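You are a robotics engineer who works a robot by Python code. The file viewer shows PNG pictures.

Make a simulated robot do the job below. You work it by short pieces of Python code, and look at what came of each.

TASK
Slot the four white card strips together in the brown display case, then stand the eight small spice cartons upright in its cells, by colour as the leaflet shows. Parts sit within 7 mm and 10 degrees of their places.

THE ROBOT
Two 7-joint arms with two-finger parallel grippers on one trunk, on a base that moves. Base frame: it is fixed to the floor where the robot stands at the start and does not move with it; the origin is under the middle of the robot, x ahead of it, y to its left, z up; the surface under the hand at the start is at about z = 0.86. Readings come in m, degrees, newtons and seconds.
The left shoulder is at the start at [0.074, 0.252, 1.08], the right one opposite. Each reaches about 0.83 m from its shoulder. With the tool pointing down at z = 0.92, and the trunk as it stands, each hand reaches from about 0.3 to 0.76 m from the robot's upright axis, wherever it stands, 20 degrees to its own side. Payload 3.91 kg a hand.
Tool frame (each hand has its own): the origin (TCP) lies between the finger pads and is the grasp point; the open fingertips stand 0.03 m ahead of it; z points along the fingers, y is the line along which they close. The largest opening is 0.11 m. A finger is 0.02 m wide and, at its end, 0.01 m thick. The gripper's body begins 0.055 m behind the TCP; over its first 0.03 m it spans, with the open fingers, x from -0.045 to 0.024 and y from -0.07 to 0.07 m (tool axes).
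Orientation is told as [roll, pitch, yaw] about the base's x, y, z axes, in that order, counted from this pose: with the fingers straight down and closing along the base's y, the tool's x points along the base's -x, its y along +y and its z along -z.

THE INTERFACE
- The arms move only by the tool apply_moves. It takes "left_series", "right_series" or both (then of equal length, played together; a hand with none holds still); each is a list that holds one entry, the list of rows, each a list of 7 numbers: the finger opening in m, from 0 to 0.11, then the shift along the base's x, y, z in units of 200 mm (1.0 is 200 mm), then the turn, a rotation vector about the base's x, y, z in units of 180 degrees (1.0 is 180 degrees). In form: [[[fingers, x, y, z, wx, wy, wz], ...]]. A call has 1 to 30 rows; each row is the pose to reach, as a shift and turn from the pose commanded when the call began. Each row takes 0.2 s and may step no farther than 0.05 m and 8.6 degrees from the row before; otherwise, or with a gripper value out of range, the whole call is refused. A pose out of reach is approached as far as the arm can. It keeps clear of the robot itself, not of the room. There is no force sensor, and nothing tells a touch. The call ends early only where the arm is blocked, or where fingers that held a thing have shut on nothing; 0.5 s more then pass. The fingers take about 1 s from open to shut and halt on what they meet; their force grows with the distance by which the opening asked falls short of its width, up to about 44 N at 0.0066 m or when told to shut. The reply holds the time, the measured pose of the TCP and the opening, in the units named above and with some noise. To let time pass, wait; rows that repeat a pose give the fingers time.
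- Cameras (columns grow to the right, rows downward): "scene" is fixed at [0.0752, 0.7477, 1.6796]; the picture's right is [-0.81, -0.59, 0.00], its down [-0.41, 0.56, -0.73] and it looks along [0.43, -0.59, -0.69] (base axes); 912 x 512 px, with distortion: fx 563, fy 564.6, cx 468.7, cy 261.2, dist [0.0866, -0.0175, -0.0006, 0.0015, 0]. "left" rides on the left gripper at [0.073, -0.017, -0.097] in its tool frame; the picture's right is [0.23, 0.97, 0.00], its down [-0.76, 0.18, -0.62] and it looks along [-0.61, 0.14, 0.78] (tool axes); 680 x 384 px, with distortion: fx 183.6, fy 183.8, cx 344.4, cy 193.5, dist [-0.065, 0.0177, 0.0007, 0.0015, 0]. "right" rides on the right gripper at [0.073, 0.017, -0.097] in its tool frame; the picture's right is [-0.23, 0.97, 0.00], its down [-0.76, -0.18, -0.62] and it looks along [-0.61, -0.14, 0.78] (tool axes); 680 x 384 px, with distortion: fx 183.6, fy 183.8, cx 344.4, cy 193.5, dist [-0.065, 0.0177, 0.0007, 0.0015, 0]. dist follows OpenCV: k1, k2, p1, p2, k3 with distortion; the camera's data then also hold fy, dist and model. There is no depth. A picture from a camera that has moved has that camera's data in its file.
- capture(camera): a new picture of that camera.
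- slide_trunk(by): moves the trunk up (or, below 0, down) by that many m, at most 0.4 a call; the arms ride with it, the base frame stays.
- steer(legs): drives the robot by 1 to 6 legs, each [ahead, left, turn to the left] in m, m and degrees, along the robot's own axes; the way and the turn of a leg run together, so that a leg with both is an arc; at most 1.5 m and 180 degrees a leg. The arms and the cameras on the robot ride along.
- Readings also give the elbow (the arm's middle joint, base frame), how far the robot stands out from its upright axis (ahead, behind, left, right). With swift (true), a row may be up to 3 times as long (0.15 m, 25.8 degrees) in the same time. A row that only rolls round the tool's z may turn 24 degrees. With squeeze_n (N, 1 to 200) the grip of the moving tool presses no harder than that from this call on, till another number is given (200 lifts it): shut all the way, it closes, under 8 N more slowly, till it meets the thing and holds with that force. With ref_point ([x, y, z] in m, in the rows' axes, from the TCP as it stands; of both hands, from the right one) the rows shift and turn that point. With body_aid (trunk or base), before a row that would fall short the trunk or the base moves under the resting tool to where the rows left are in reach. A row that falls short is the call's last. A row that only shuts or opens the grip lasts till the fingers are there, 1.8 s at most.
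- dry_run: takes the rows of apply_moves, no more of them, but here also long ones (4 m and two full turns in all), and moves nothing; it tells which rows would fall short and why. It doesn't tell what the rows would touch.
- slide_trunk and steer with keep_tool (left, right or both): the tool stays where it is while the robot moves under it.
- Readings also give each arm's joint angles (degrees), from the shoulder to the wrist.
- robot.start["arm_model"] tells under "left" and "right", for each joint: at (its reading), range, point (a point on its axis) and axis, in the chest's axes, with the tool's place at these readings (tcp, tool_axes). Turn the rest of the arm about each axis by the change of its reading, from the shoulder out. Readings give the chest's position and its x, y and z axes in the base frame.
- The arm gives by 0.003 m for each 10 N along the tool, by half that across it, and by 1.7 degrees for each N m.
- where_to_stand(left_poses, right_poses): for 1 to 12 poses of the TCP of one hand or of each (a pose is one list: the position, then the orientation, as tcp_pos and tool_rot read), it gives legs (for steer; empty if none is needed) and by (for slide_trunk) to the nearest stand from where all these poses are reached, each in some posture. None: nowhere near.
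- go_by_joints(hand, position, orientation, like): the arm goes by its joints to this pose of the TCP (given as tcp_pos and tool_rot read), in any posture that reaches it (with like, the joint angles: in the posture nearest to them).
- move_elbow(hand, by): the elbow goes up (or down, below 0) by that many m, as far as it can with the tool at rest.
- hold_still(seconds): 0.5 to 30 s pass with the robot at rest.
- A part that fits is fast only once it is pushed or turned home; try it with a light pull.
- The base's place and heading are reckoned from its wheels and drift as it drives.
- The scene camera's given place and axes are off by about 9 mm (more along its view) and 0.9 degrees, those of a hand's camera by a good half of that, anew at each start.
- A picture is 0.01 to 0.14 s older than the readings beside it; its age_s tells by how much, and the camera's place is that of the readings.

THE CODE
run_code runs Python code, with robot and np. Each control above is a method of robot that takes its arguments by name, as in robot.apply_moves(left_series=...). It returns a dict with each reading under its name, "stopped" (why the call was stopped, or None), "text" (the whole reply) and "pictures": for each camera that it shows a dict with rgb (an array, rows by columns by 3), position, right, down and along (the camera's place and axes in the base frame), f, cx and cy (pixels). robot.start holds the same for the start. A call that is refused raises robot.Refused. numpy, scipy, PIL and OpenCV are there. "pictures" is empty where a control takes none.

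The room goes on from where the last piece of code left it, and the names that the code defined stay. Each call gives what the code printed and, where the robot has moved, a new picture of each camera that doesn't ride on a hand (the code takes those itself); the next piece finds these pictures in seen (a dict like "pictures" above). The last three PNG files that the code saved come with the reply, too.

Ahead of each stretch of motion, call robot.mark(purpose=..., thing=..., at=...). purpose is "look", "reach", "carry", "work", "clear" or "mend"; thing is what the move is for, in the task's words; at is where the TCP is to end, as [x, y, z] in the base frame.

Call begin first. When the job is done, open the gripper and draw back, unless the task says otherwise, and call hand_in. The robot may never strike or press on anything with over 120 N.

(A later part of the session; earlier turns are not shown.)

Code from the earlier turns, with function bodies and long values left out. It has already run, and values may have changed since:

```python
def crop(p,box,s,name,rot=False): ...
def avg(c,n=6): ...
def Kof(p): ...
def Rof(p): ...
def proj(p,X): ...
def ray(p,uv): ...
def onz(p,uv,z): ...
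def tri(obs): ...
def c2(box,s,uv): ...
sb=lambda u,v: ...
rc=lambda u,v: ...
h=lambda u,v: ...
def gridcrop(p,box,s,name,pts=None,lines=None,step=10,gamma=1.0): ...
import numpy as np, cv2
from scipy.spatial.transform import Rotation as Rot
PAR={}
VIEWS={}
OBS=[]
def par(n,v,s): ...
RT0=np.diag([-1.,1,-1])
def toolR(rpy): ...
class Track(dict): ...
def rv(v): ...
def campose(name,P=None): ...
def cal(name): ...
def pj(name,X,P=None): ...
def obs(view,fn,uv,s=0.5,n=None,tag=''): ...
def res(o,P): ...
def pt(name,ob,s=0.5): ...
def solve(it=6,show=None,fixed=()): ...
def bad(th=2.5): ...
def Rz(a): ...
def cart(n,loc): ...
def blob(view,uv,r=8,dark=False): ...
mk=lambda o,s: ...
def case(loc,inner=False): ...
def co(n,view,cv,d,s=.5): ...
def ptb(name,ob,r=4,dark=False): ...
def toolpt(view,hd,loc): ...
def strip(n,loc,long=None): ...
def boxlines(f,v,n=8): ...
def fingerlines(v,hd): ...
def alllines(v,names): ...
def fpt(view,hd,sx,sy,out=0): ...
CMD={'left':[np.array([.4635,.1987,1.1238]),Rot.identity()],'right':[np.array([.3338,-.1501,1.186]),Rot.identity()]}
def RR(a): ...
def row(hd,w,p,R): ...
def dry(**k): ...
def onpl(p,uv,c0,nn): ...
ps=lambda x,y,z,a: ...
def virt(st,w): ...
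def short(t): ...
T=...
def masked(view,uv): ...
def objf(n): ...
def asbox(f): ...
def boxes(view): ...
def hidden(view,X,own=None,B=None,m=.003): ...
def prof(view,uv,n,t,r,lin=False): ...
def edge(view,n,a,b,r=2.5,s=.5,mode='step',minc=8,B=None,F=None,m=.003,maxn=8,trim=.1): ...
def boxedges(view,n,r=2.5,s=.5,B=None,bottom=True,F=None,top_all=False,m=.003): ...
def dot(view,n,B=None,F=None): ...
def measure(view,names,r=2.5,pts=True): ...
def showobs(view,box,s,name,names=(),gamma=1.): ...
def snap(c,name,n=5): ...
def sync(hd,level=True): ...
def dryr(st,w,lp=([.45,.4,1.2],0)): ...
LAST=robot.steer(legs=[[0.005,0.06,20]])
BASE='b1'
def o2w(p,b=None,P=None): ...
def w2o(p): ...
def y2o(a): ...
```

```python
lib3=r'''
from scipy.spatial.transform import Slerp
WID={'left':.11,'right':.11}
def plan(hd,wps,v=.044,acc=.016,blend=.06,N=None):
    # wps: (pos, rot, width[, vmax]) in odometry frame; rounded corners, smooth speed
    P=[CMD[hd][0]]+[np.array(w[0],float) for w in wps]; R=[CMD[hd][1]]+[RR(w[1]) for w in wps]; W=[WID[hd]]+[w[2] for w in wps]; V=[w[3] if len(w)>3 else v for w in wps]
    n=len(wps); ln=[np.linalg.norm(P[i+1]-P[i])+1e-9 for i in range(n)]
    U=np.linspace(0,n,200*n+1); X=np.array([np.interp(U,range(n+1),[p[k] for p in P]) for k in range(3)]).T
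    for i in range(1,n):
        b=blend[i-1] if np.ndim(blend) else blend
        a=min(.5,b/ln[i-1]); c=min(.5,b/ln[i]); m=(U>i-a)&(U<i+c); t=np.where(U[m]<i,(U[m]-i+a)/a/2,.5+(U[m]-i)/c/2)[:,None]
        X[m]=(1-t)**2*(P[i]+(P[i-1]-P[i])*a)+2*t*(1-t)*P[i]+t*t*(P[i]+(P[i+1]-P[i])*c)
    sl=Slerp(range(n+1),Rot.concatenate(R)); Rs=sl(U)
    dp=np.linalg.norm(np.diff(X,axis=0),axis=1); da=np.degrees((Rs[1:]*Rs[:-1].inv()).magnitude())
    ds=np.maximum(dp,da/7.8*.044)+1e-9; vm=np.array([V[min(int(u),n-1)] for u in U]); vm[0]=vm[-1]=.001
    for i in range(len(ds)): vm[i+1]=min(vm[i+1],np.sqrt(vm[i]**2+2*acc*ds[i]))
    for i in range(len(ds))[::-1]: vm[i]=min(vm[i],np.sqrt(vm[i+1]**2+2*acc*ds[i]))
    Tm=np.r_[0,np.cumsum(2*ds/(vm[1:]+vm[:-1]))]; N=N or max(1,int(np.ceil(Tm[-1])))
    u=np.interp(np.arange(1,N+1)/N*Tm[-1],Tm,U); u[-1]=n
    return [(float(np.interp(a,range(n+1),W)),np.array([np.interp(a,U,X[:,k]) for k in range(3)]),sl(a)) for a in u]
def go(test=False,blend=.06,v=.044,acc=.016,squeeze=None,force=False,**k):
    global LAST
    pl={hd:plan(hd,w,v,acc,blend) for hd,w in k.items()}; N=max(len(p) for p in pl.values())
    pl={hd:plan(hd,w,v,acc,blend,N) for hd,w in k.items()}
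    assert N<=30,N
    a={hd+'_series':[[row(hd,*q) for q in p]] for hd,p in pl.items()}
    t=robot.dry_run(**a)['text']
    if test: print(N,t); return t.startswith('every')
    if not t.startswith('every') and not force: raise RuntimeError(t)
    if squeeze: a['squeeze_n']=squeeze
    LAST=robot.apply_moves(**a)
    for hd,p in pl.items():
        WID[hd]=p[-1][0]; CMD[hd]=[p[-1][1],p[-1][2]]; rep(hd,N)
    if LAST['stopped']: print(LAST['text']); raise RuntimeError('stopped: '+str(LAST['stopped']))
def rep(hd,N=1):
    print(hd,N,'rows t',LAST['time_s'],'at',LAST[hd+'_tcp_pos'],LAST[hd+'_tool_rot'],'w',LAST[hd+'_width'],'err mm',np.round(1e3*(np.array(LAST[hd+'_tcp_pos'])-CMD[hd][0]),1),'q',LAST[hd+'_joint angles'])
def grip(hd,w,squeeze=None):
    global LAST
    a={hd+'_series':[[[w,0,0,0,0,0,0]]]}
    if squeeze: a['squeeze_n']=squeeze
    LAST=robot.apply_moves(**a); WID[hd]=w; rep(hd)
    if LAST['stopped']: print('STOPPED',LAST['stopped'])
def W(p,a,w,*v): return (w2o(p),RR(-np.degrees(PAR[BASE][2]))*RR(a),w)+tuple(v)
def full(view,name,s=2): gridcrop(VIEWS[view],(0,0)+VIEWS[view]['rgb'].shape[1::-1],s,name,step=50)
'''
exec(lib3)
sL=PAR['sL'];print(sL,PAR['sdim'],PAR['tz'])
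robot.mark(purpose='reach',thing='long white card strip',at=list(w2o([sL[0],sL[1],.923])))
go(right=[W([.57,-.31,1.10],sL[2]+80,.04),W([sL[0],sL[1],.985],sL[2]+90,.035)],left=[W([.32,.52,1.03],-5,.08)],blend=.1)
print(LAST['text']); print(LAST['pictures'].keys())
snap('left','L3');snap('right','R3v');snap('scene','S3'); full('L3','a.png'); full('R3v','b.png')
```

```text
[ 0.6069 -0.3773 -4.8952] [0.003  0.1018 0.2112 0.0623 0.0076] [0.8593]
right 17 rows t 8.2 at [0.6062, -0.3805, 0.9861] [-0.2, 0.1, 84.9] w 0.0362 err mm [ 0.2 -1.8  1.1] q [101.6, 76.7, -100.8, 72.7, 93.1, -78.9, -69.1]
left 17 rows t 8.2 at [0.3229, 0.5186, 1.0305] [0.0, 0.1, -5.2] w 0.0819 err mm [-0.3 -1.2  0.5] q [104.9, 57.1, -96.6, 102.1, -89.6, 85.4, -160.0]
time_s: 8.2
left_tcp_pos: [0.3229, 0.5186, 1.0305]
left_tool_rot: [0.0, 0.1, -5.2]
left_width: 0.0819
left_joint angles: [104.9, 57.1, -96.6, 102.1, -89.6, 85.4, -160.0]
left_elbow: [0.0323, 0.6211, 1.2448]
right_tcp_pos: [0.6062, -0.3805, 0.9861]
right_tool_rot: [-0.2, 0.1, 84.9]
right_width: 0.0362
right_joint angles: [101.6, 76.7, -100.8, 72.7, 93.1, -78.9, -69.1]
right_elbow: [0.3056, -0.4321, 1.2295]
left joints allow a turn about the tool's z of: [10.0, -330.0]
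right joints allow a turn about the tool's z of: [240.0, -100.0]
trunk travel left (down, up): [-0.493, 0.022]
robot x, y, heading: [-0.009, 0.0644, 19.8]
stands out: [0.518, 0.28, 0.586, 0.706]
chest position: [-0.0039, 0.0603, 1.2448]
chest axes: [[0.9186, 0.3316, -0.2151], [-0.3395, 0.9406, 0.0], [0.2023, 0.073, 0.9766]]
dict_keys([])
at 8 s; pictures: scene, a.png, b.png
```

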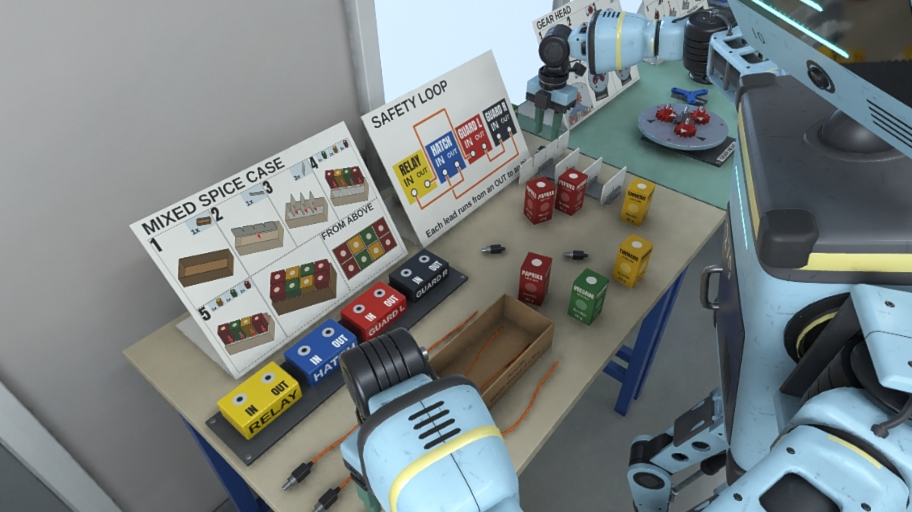

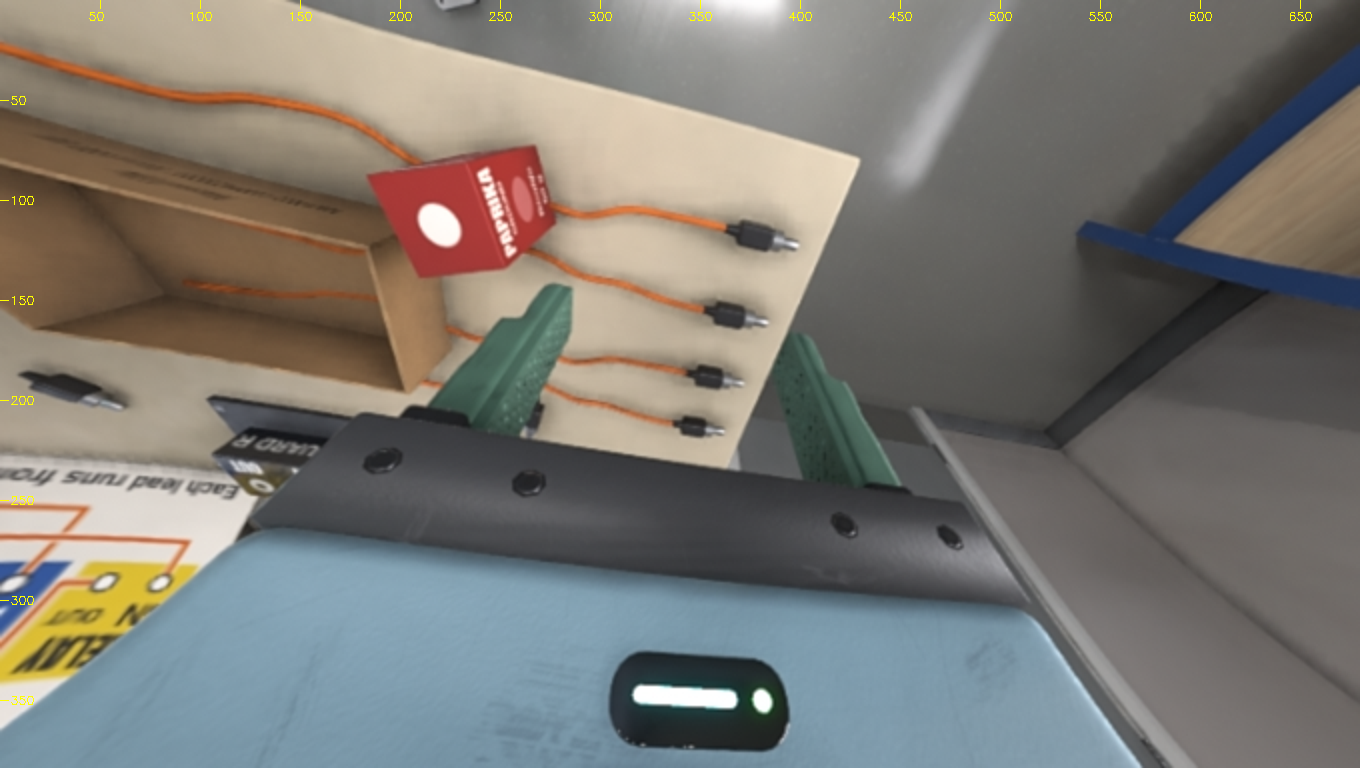

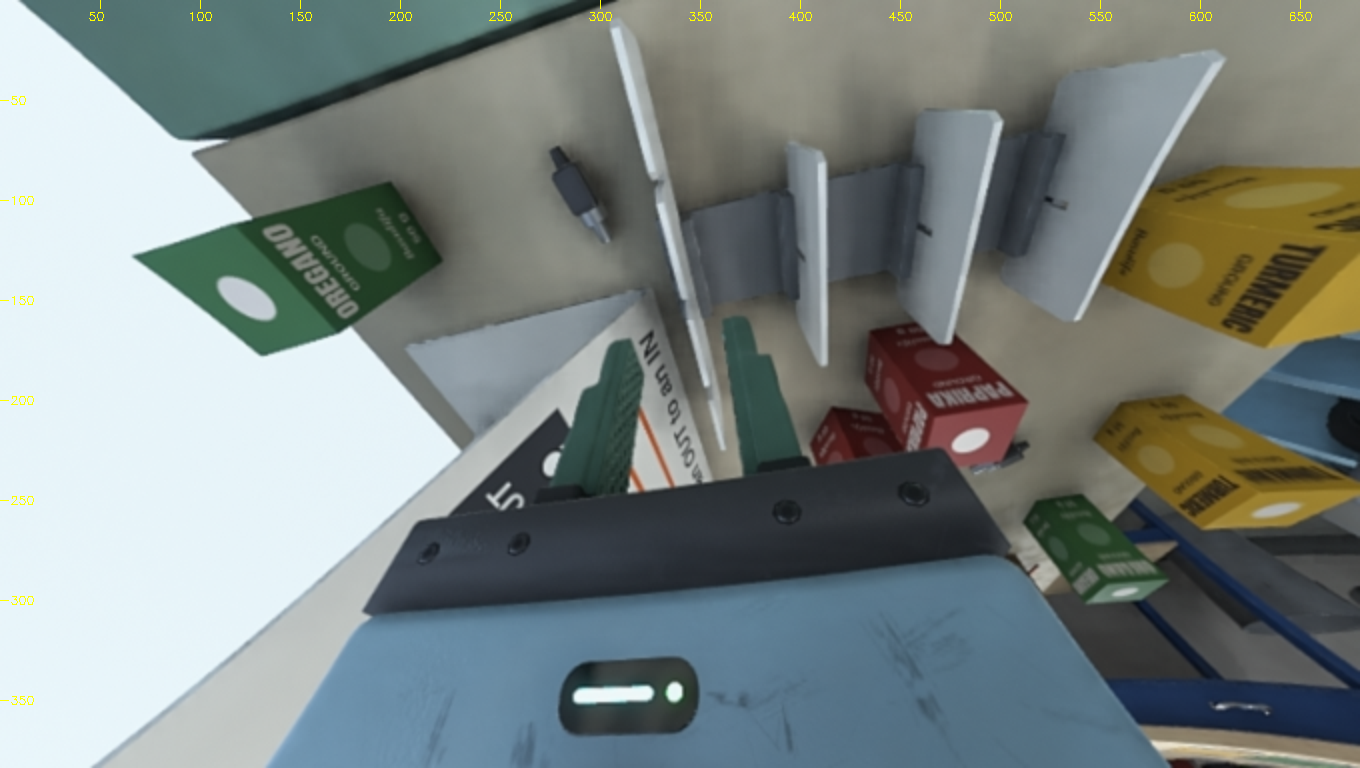

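```python
showobs('R3v',(285,0,435,240),7,'a.png',['sL','sC']);showobs('R3v',(430,10,630,200),8,'b.png',['sA','sB']);showobs('R3v',(50,70,250,200),6,'c.png',['G2'])
```

```text
at 8 s; pictures: a.png, b.png, c.png
```

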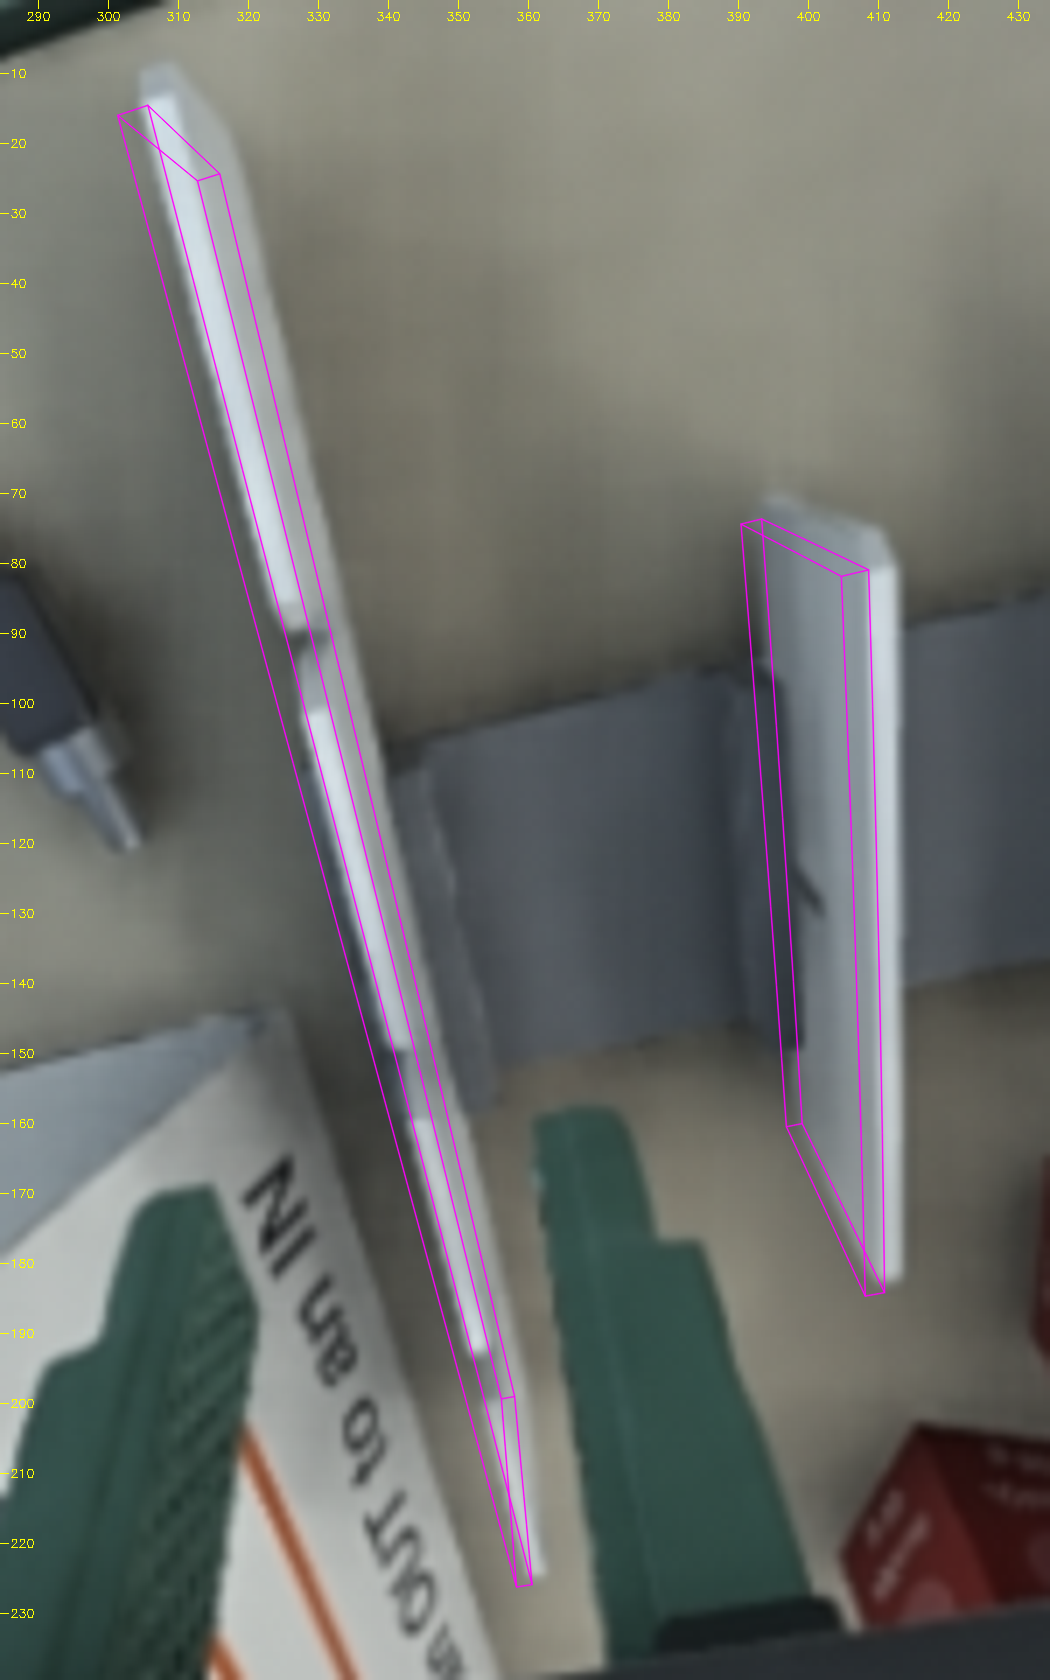

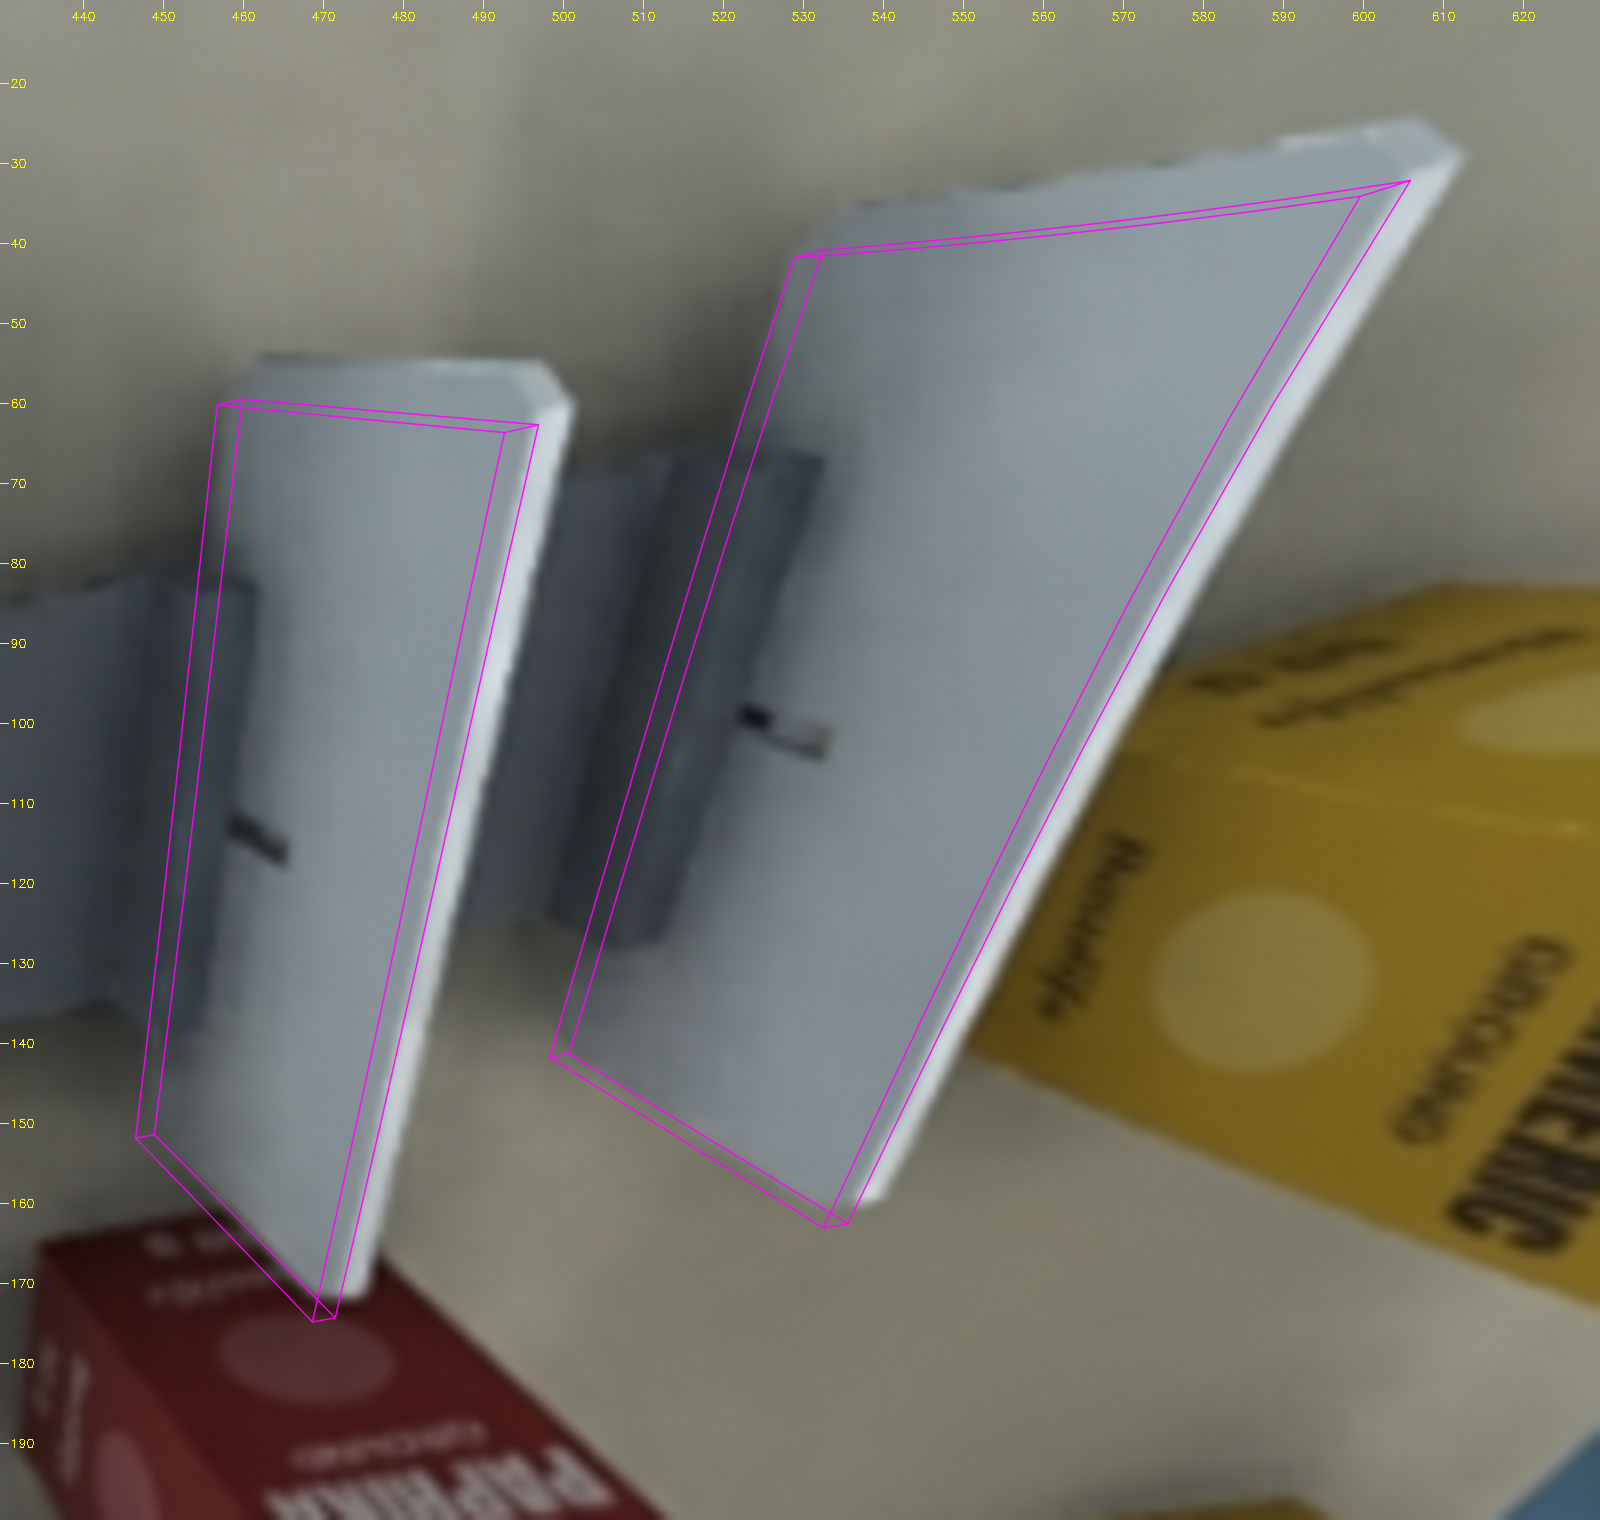

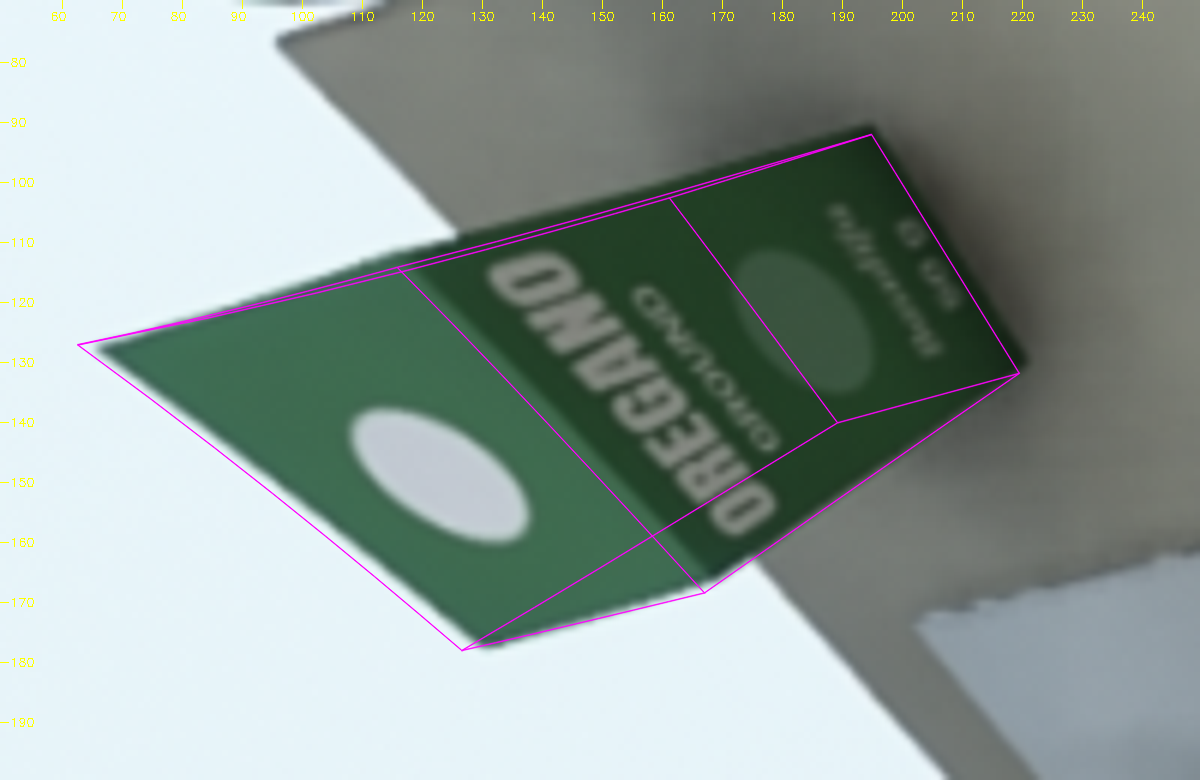

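```python
Ra=mk((285,0),7);Rb=mk((430,10),8)
par('sch',[.003,.055,.0055,.003],[.002,.003,.002,.002])
def spt(n,fn,F=None):
    # fn(L/2,H,t/2,c,pitch,mouth,cz)-> metric local point
    def f(P):
        d=P['sdim'];c=P['sch']; L=d[2 if 'sL' in n else 1]/2;H=d[3]-d[4]
        return (F or objf(n))(np.array(fn(L,H,d[0]/2,*c))/[d[0]/2,L,H])(P)
    return f
OBS[:]=[o for o in OBS if not (o['tag'][:2] in('sA','sB','sC','sL'))]
endt=lambda s:(lambda L,H,t,c,p,m,cz:(0,s*(L-c),H)); chb=lambda s:(lambda L,H,t,c,p,m,cz:(0,s*L,H-cz)); mouth=lambda k,s:(lambda L,H,t,c,p,m,cz:(0,k*p+s*m,H)); slotend=lambda k,s:(lambda L,H,t,c,p,m,cz:(s*t,k*p,H/2))
for n,fn,uv,s in [('sL',endt(-1),Ra(160,97),.4),('sL',endt(1),Ra(537,1577),.4),('sL',chb(-1),Ra(157,66),.5),('sL',mouth(-1,-1),Ra(291,602),.4),('sL',mouth(-1,1),Ra(316,710),.4),('sL',mouth(0,-1),Ra(398,1047),.5),('sL',mouth(0,1),Ra(421,1120),.4),('sL',mouth(1,-1),Ra(479,1352),.4),('sL',mouth(1,1),Ra(493,1403),.5),
 ('sC',endt(-1),Ra(884,568),.4),('sC',endt(1),Ra(892,1281),.4),('sC',chb(-1),Ra(868,528),.5),('sC',slotend(0,1),Ra(821,908),.7),
 ('sB',endt(-1),Rb(558,402),.4),('sB',endt(1),Rb(354,1297),.4),('sB',chb(-1),Rb(528,362),.5),('sB',slotend(0,1),Rb(287,858),.7),
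 ('sA',endt(-1),Rb(1440,160),.5),('sA',endt(1),Rb(870,1199),.4),('sA',chb(-1),Rb(1398,122),.6),('sA',slotend(0,1),Rb(829,745),.7)]:
    obs('R3v',spt(n,fn),uv,s,tag='m'+n)
measure('R3v',['G2','R1','Y1','Y2','G1'],4.5,pts=False);measure('L3',['R4'],4,pts=False)
solve(4)
for it in range(2):
    measure('R3v',['G2','R1','Y1','Y2','G1','sA','sB','sC','sL'],2,pts=False);measure('L3',['R4','case'],2,pts=False);measure('R2v',['G2'],2,pts=False);measure('R1v',['G2'],2,pts=False)
    for n in ['sA','sB','sC','sL']: boxedges('R3v',n,2)
    for v in ['S2','L1','R0']:
        measure(v,['sA','sB','sC','sL'],1.5,pts=False)
        for n in ['sA','sB','sC','sL']: boxedges(v,n,1.5,.7)
    solve(4,['b1','cam_left','cam_right','k_right','v_R3v','v_L3','fing','tz','sdim','sch','sA','sB','sC','sL','case','casedim','cdim','G2'] if it else [])
bad(2)
showobs('R3v',(285,0,650,260),5,'a.png',['sL','sC','sA','sB']);showobs('L3',(0,40,290,210),6,'b.png',['case'])
```

```text
R3v {'G2': 148, 'R1': 23, 'Y1': 18, 'Y2': 141, 'G1': 126}
L3 {'R4': 128}
cost/n 0.28 1578
R3v {'G2': 148, 'R1': 24, 'Y1': 16, 'Y2': 140, 'G1': 124, 'sA': 8, 'sB': 8, 'sC': 7, 'sL': 8}
L3 {'R4': 128, 'case': 16}
R2v {'G2': 110}
R1v {'G2': 110}
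S2 {'sA': 6, 'sB': 4, 'sC': 5, 'sL': 7}
L1 {'sA': 0, 'sB': 5, 'sC': 8, 'sL': 8}
R0 {'sA': 8, 'sB': 0, 'sC': 2, 'sL': 5}
cost/n 0.25 1780
R3v {'G2': 148, 'R1': 24, 'Y1': 17, 'Y2': 140, 'G1': 124, 'sA': 8, 'sB': 8, 'sC': 7, 'sL': 8}
L3 {'R4': 129, 'case': 16}
R2v {'G2': 110}
R1v {'G2': 110}
S2 {'sA': 6, 'sB': 4, 'sC': 5, 'sL': 7}
L1 {'sA': 0, 'sB': 5, 'sC': 8, 'sL': 8}
R0 {'sA': 8, 'sB': 0, 'sC': 2, 'sL': 5}
cost/n 0.26 1782
b1 [ 0.     -0.0005  0.0046] +- [0.0005 0.0006 0.001 ]
cam_left [ 0.004   0.0018  0.0032  0.0088 -0.006   0.0061] +- [0.0006 0.0012 0.0017 0.0017 0.0012 0.0012]
cam_right [ 0.0026 -0.0056 -0.006  -0.0064  0.0059 -0.0003] +- [0.0006 0.0012 0.0016 0.0013 0.0011 0.001 ]
k_right [-0.0012 -0.299  -0.3589] +- [0.0011 0.1808 0.2505]
v_R3v [-0.0001  0.0001  0.0001 -0.0009  0.0001  0.0001] +- [0.0004 0.0004 0.0004 0.0008 0.0008 0.0007]
v_L3 [0.0002 0.     0.0003 0.0001 0.0009 0.0007] +- [0.0004 0.0004 0.0004 0.001  0.0009 0.0009]
fing [0.0099 0.0294 0.0007] +- [0.0004 0.0017 0.0004]
tz [0.8601] +- [0.0018]
sdim [0.0024 0.1055 0.2147 0.0627 0.0042] +- [0.0003 0.0004 0.0007 0.0003 0.0005]
sch [0.0031 0.0548 0.0058 0.0051] +- [0.0002 0.0003 0.0002 0.0003]
sA [ 0.411  -0.3614 -4.7204] +- [0.0007 0.0005 0.2287]
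sB [ 0.4757 -0.3671 -4.9242] +- [0.0007 0.0005 0.2132]
sC [ 0.54   -0.3724 -4.6014] +- [0.0007 0.0006 0.2315]
sL [ 0.6051 -0.378  -5.0188] +- [0.0007 0.0006 0.1211]
case [ 0.3766  0.226  -6.1658] +- [0.0007 0.0005 0.1243]
casedim [0.113  0.2233 0.0637 0.003 ] +- [0.0003 0.0004 0.0003 0.001 ]
cdim [0.0473 0.0891] +- [0.0001 0.0002]
G2 [ 0.7728 -0.4537 -3.1054] +- [0.0009 0.0008 0.413 ]
R0 Y1(-1, 1) [-1.3  1. ]
S0 case(1, -1, 1) [-0.6 -1.5]
R0 e_G1 [-0.1 -0.1  2.1]
S0 e_R1 [0.  0.1 2.4 0.3 2.5 2.6]
S0 e_R2 [-0.3 -2.2 -2.2]
S0 e_G1 [ 0.2 -1.4 -2.   0.3]
L1 e_R1 [-0.2 -2. ]
L1 e_R3 [0.1 0.2 2.2]
R1v e_R1 [0.1 1.4]
S2 e_Y2 [ 0.1 -1.5 -1.8  0.1]
S2 e_Y2 [-0.2 -0.4 -1.7]
R2v e_R1 [-1.5 -1.5  0. ]
R2v e_G2 [0.7 1.4]
at 8 s; pictures: a.png, b.png
```

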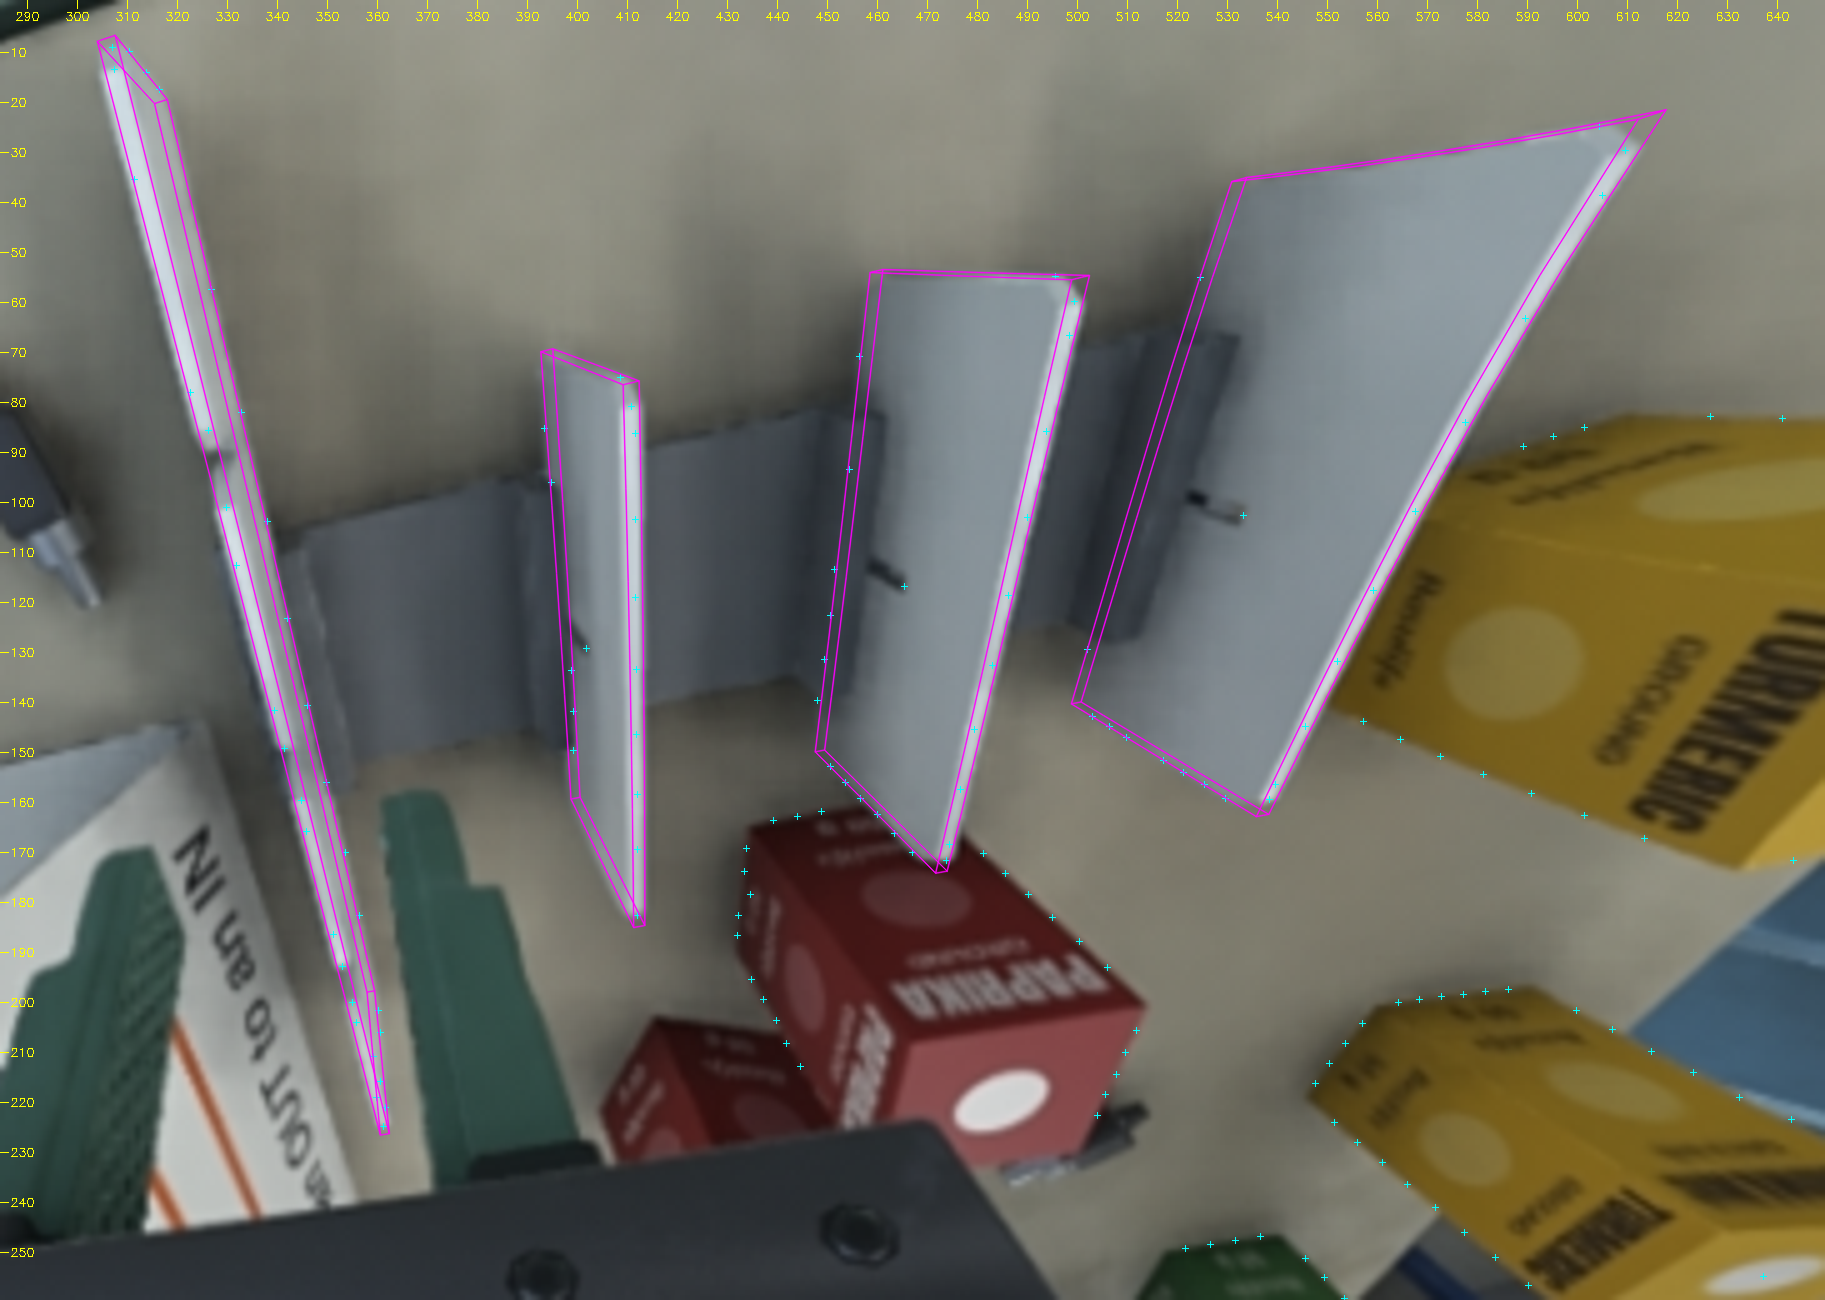

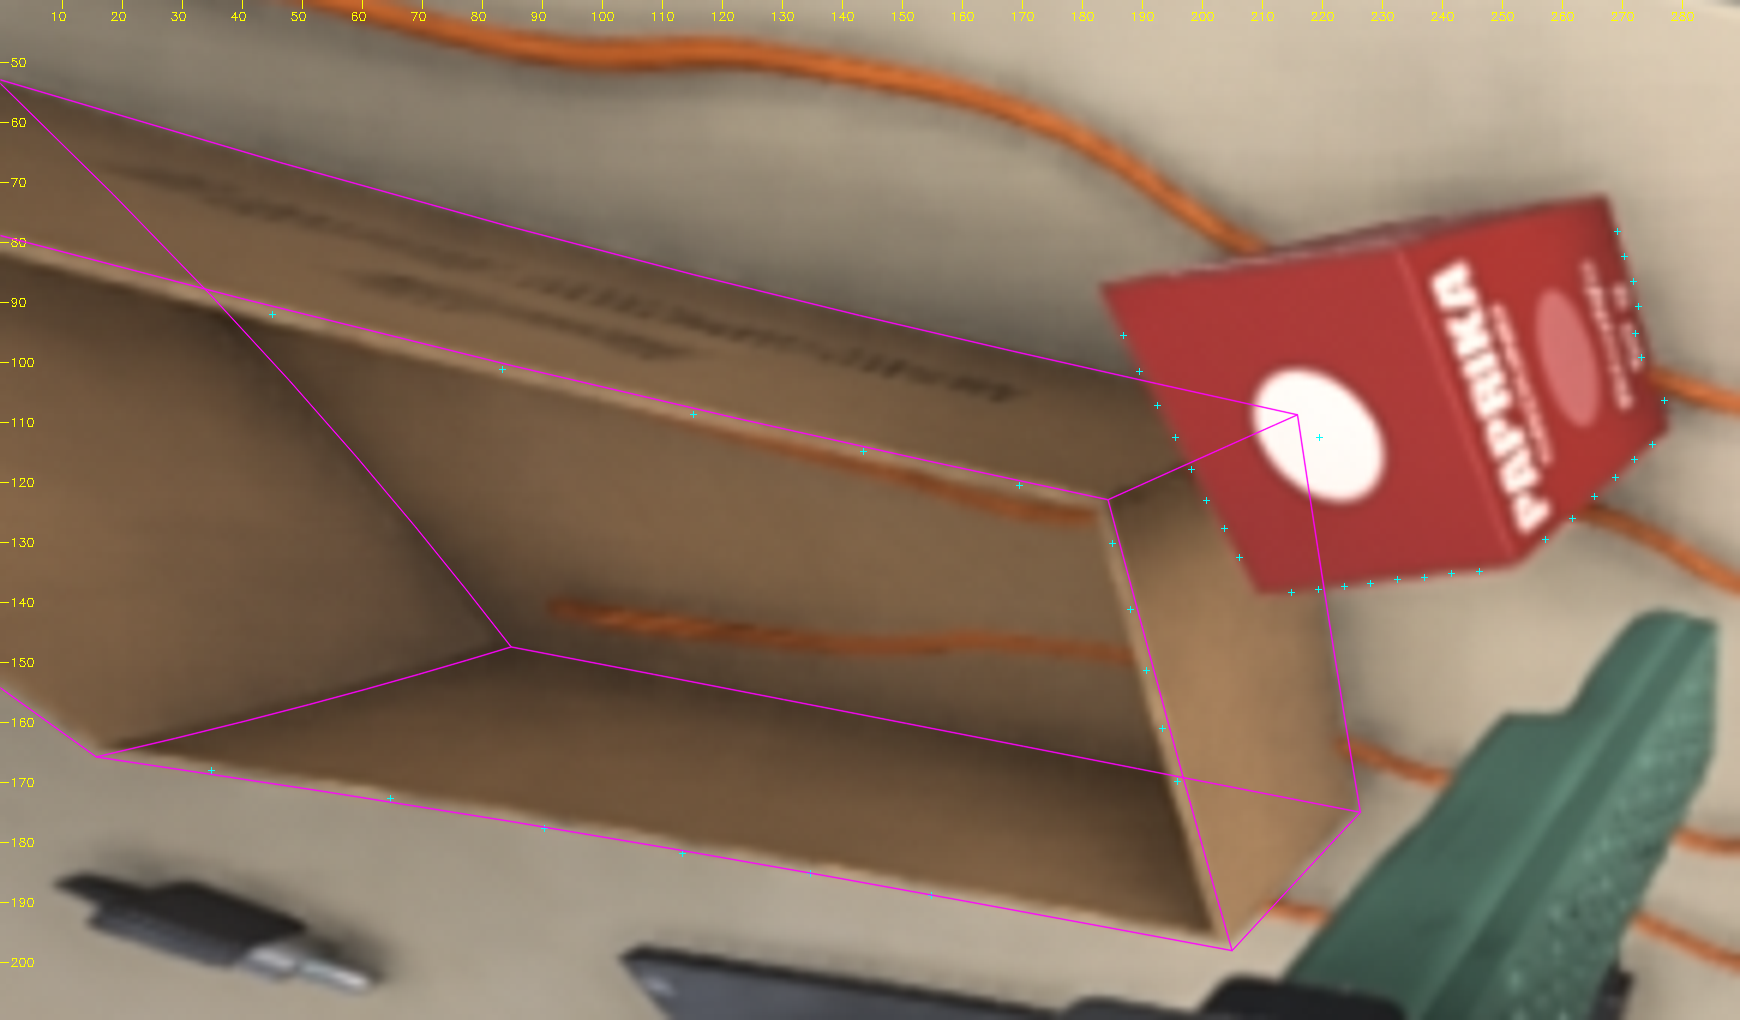

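```python
lib4=r'''
def mount(hd):
    V=[p for p in VIEWS.values() if p['cam']==hd]
    return np.mean([p[hd+'_R'].T@(p['position']-p[hd+'_p']) for p in V],0),Rot.from_matrix([p[hd+'_R'].T@p['R'] for p in V]).mean().as_matrix()
MOUNT={hd:mount(hd) for hd in ['left','right']}
def tool_o(view):
    p=VIEWS[view]; t,Rm=MOUNT[p['cam']]; R=p['R']@Rm.T; return p['position']-R@t,R
def tool_w(view,P=None):
    P=PAR if P is None else P
    p=VIEWS[view]; t,Rm=MOUNT[p['cam']]; d=P['v_'+view]; c=p['position']+p['R']@d[:3]; R=p['R']@rv(d[3:])@Rm.T; c=c-R@t
    if p.get('base'): b=P[p['base']]; B=rv([0,0,b[2]]); c=B@c+[b[0],b[1],0]; R=B@R
    return c,R
def eul(R): return Rot.from_matrix(R@RT0).as_euler('xyz',degrees=True)
BIAS={'left':[np.zeros(3),Rot.identity()],'right':[np.zeros(3),Rot.identity()]}
def bias(view,fit=False):
    hd=VIEWS[view]['cam']; c,R=tool_o(view)
    if fit: c,R=tool_w(view); c=w2o(c); R=rv([0,0,-PAR[BASE][2]])@R
    BIAS[hd]=[c-CMD[hd][0],Rot.from_matrix(R@RT0)*CMD[hd][1].inv()]
    print('bias',hd,np.round(BIAS[hd][0]*1e3,1),np.round(BIAS[hd][1].as_rotvec(degrees=True),2))
def Wb(hd,p,a,w,*v):
    q=W(p,a,w,*v); return (q[0]-BIAS[hd][0],BIAS[hd][1].inv()*q[1])+q[2:]
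WR=lambda *a:Wb('right',*a); WL=lambda *a:Wb('left',*a)
HELD={}
'''
exec(lib4); print(MOUNT['left'][0],MOUNT['right'][0])
bias('R3v');bias('L3')
sL=PAR['sL']
go(right=[WR([sL[0],sL[1],.925],-4.9+90,.02)],v=.025,acc=.012)
grip('right',0.0,25)
snap('right','R4v');snap('scene','S4');bias('R4v');print(tool_w('R4v')[0],eul(tool_w('R4v')[1]))
showobs('R4v',(240,0,500,260),6,'a.png',['sL','sC'])
```

```text
[ 0.073  -0.0168 -0.0979] [ 0.0728  0.0168 -0.0971]
bias right [-0.2 -1.1  0.5] [-0.23 -0.04 -0.03]
bias left [ 0.4 -0.7 -0. ] [-0.17  0.08  0.09]
right 5 rows t 9.6 at [0.604, -0.3786, 0.9256] [-0.2, 0.2, 84.8] w 0.0211 err mm [0.4 0.5 1.1] q [93.8, 74.3, -101.8, 70.0, 94.7, -70.4, -69.8]
right 1 rows t 11.2 at [0.604, -0.3786, 0.9255] [0.2, -0.1, 84.8] w 0.0029 err mm [0.4 0.5 1. ] q [93.7, 74.3, -101.7, 69.6, 95.0, -70.5, -70.2]
bias right [ 0.1 -0.6  0.4] [-0.19  0.11  0.03]
[ 0.6055 -0.3775  0.9249] [ 0.1534 -0.0243 85.154 ]
at 11 s; pictures: scene, a.png
```

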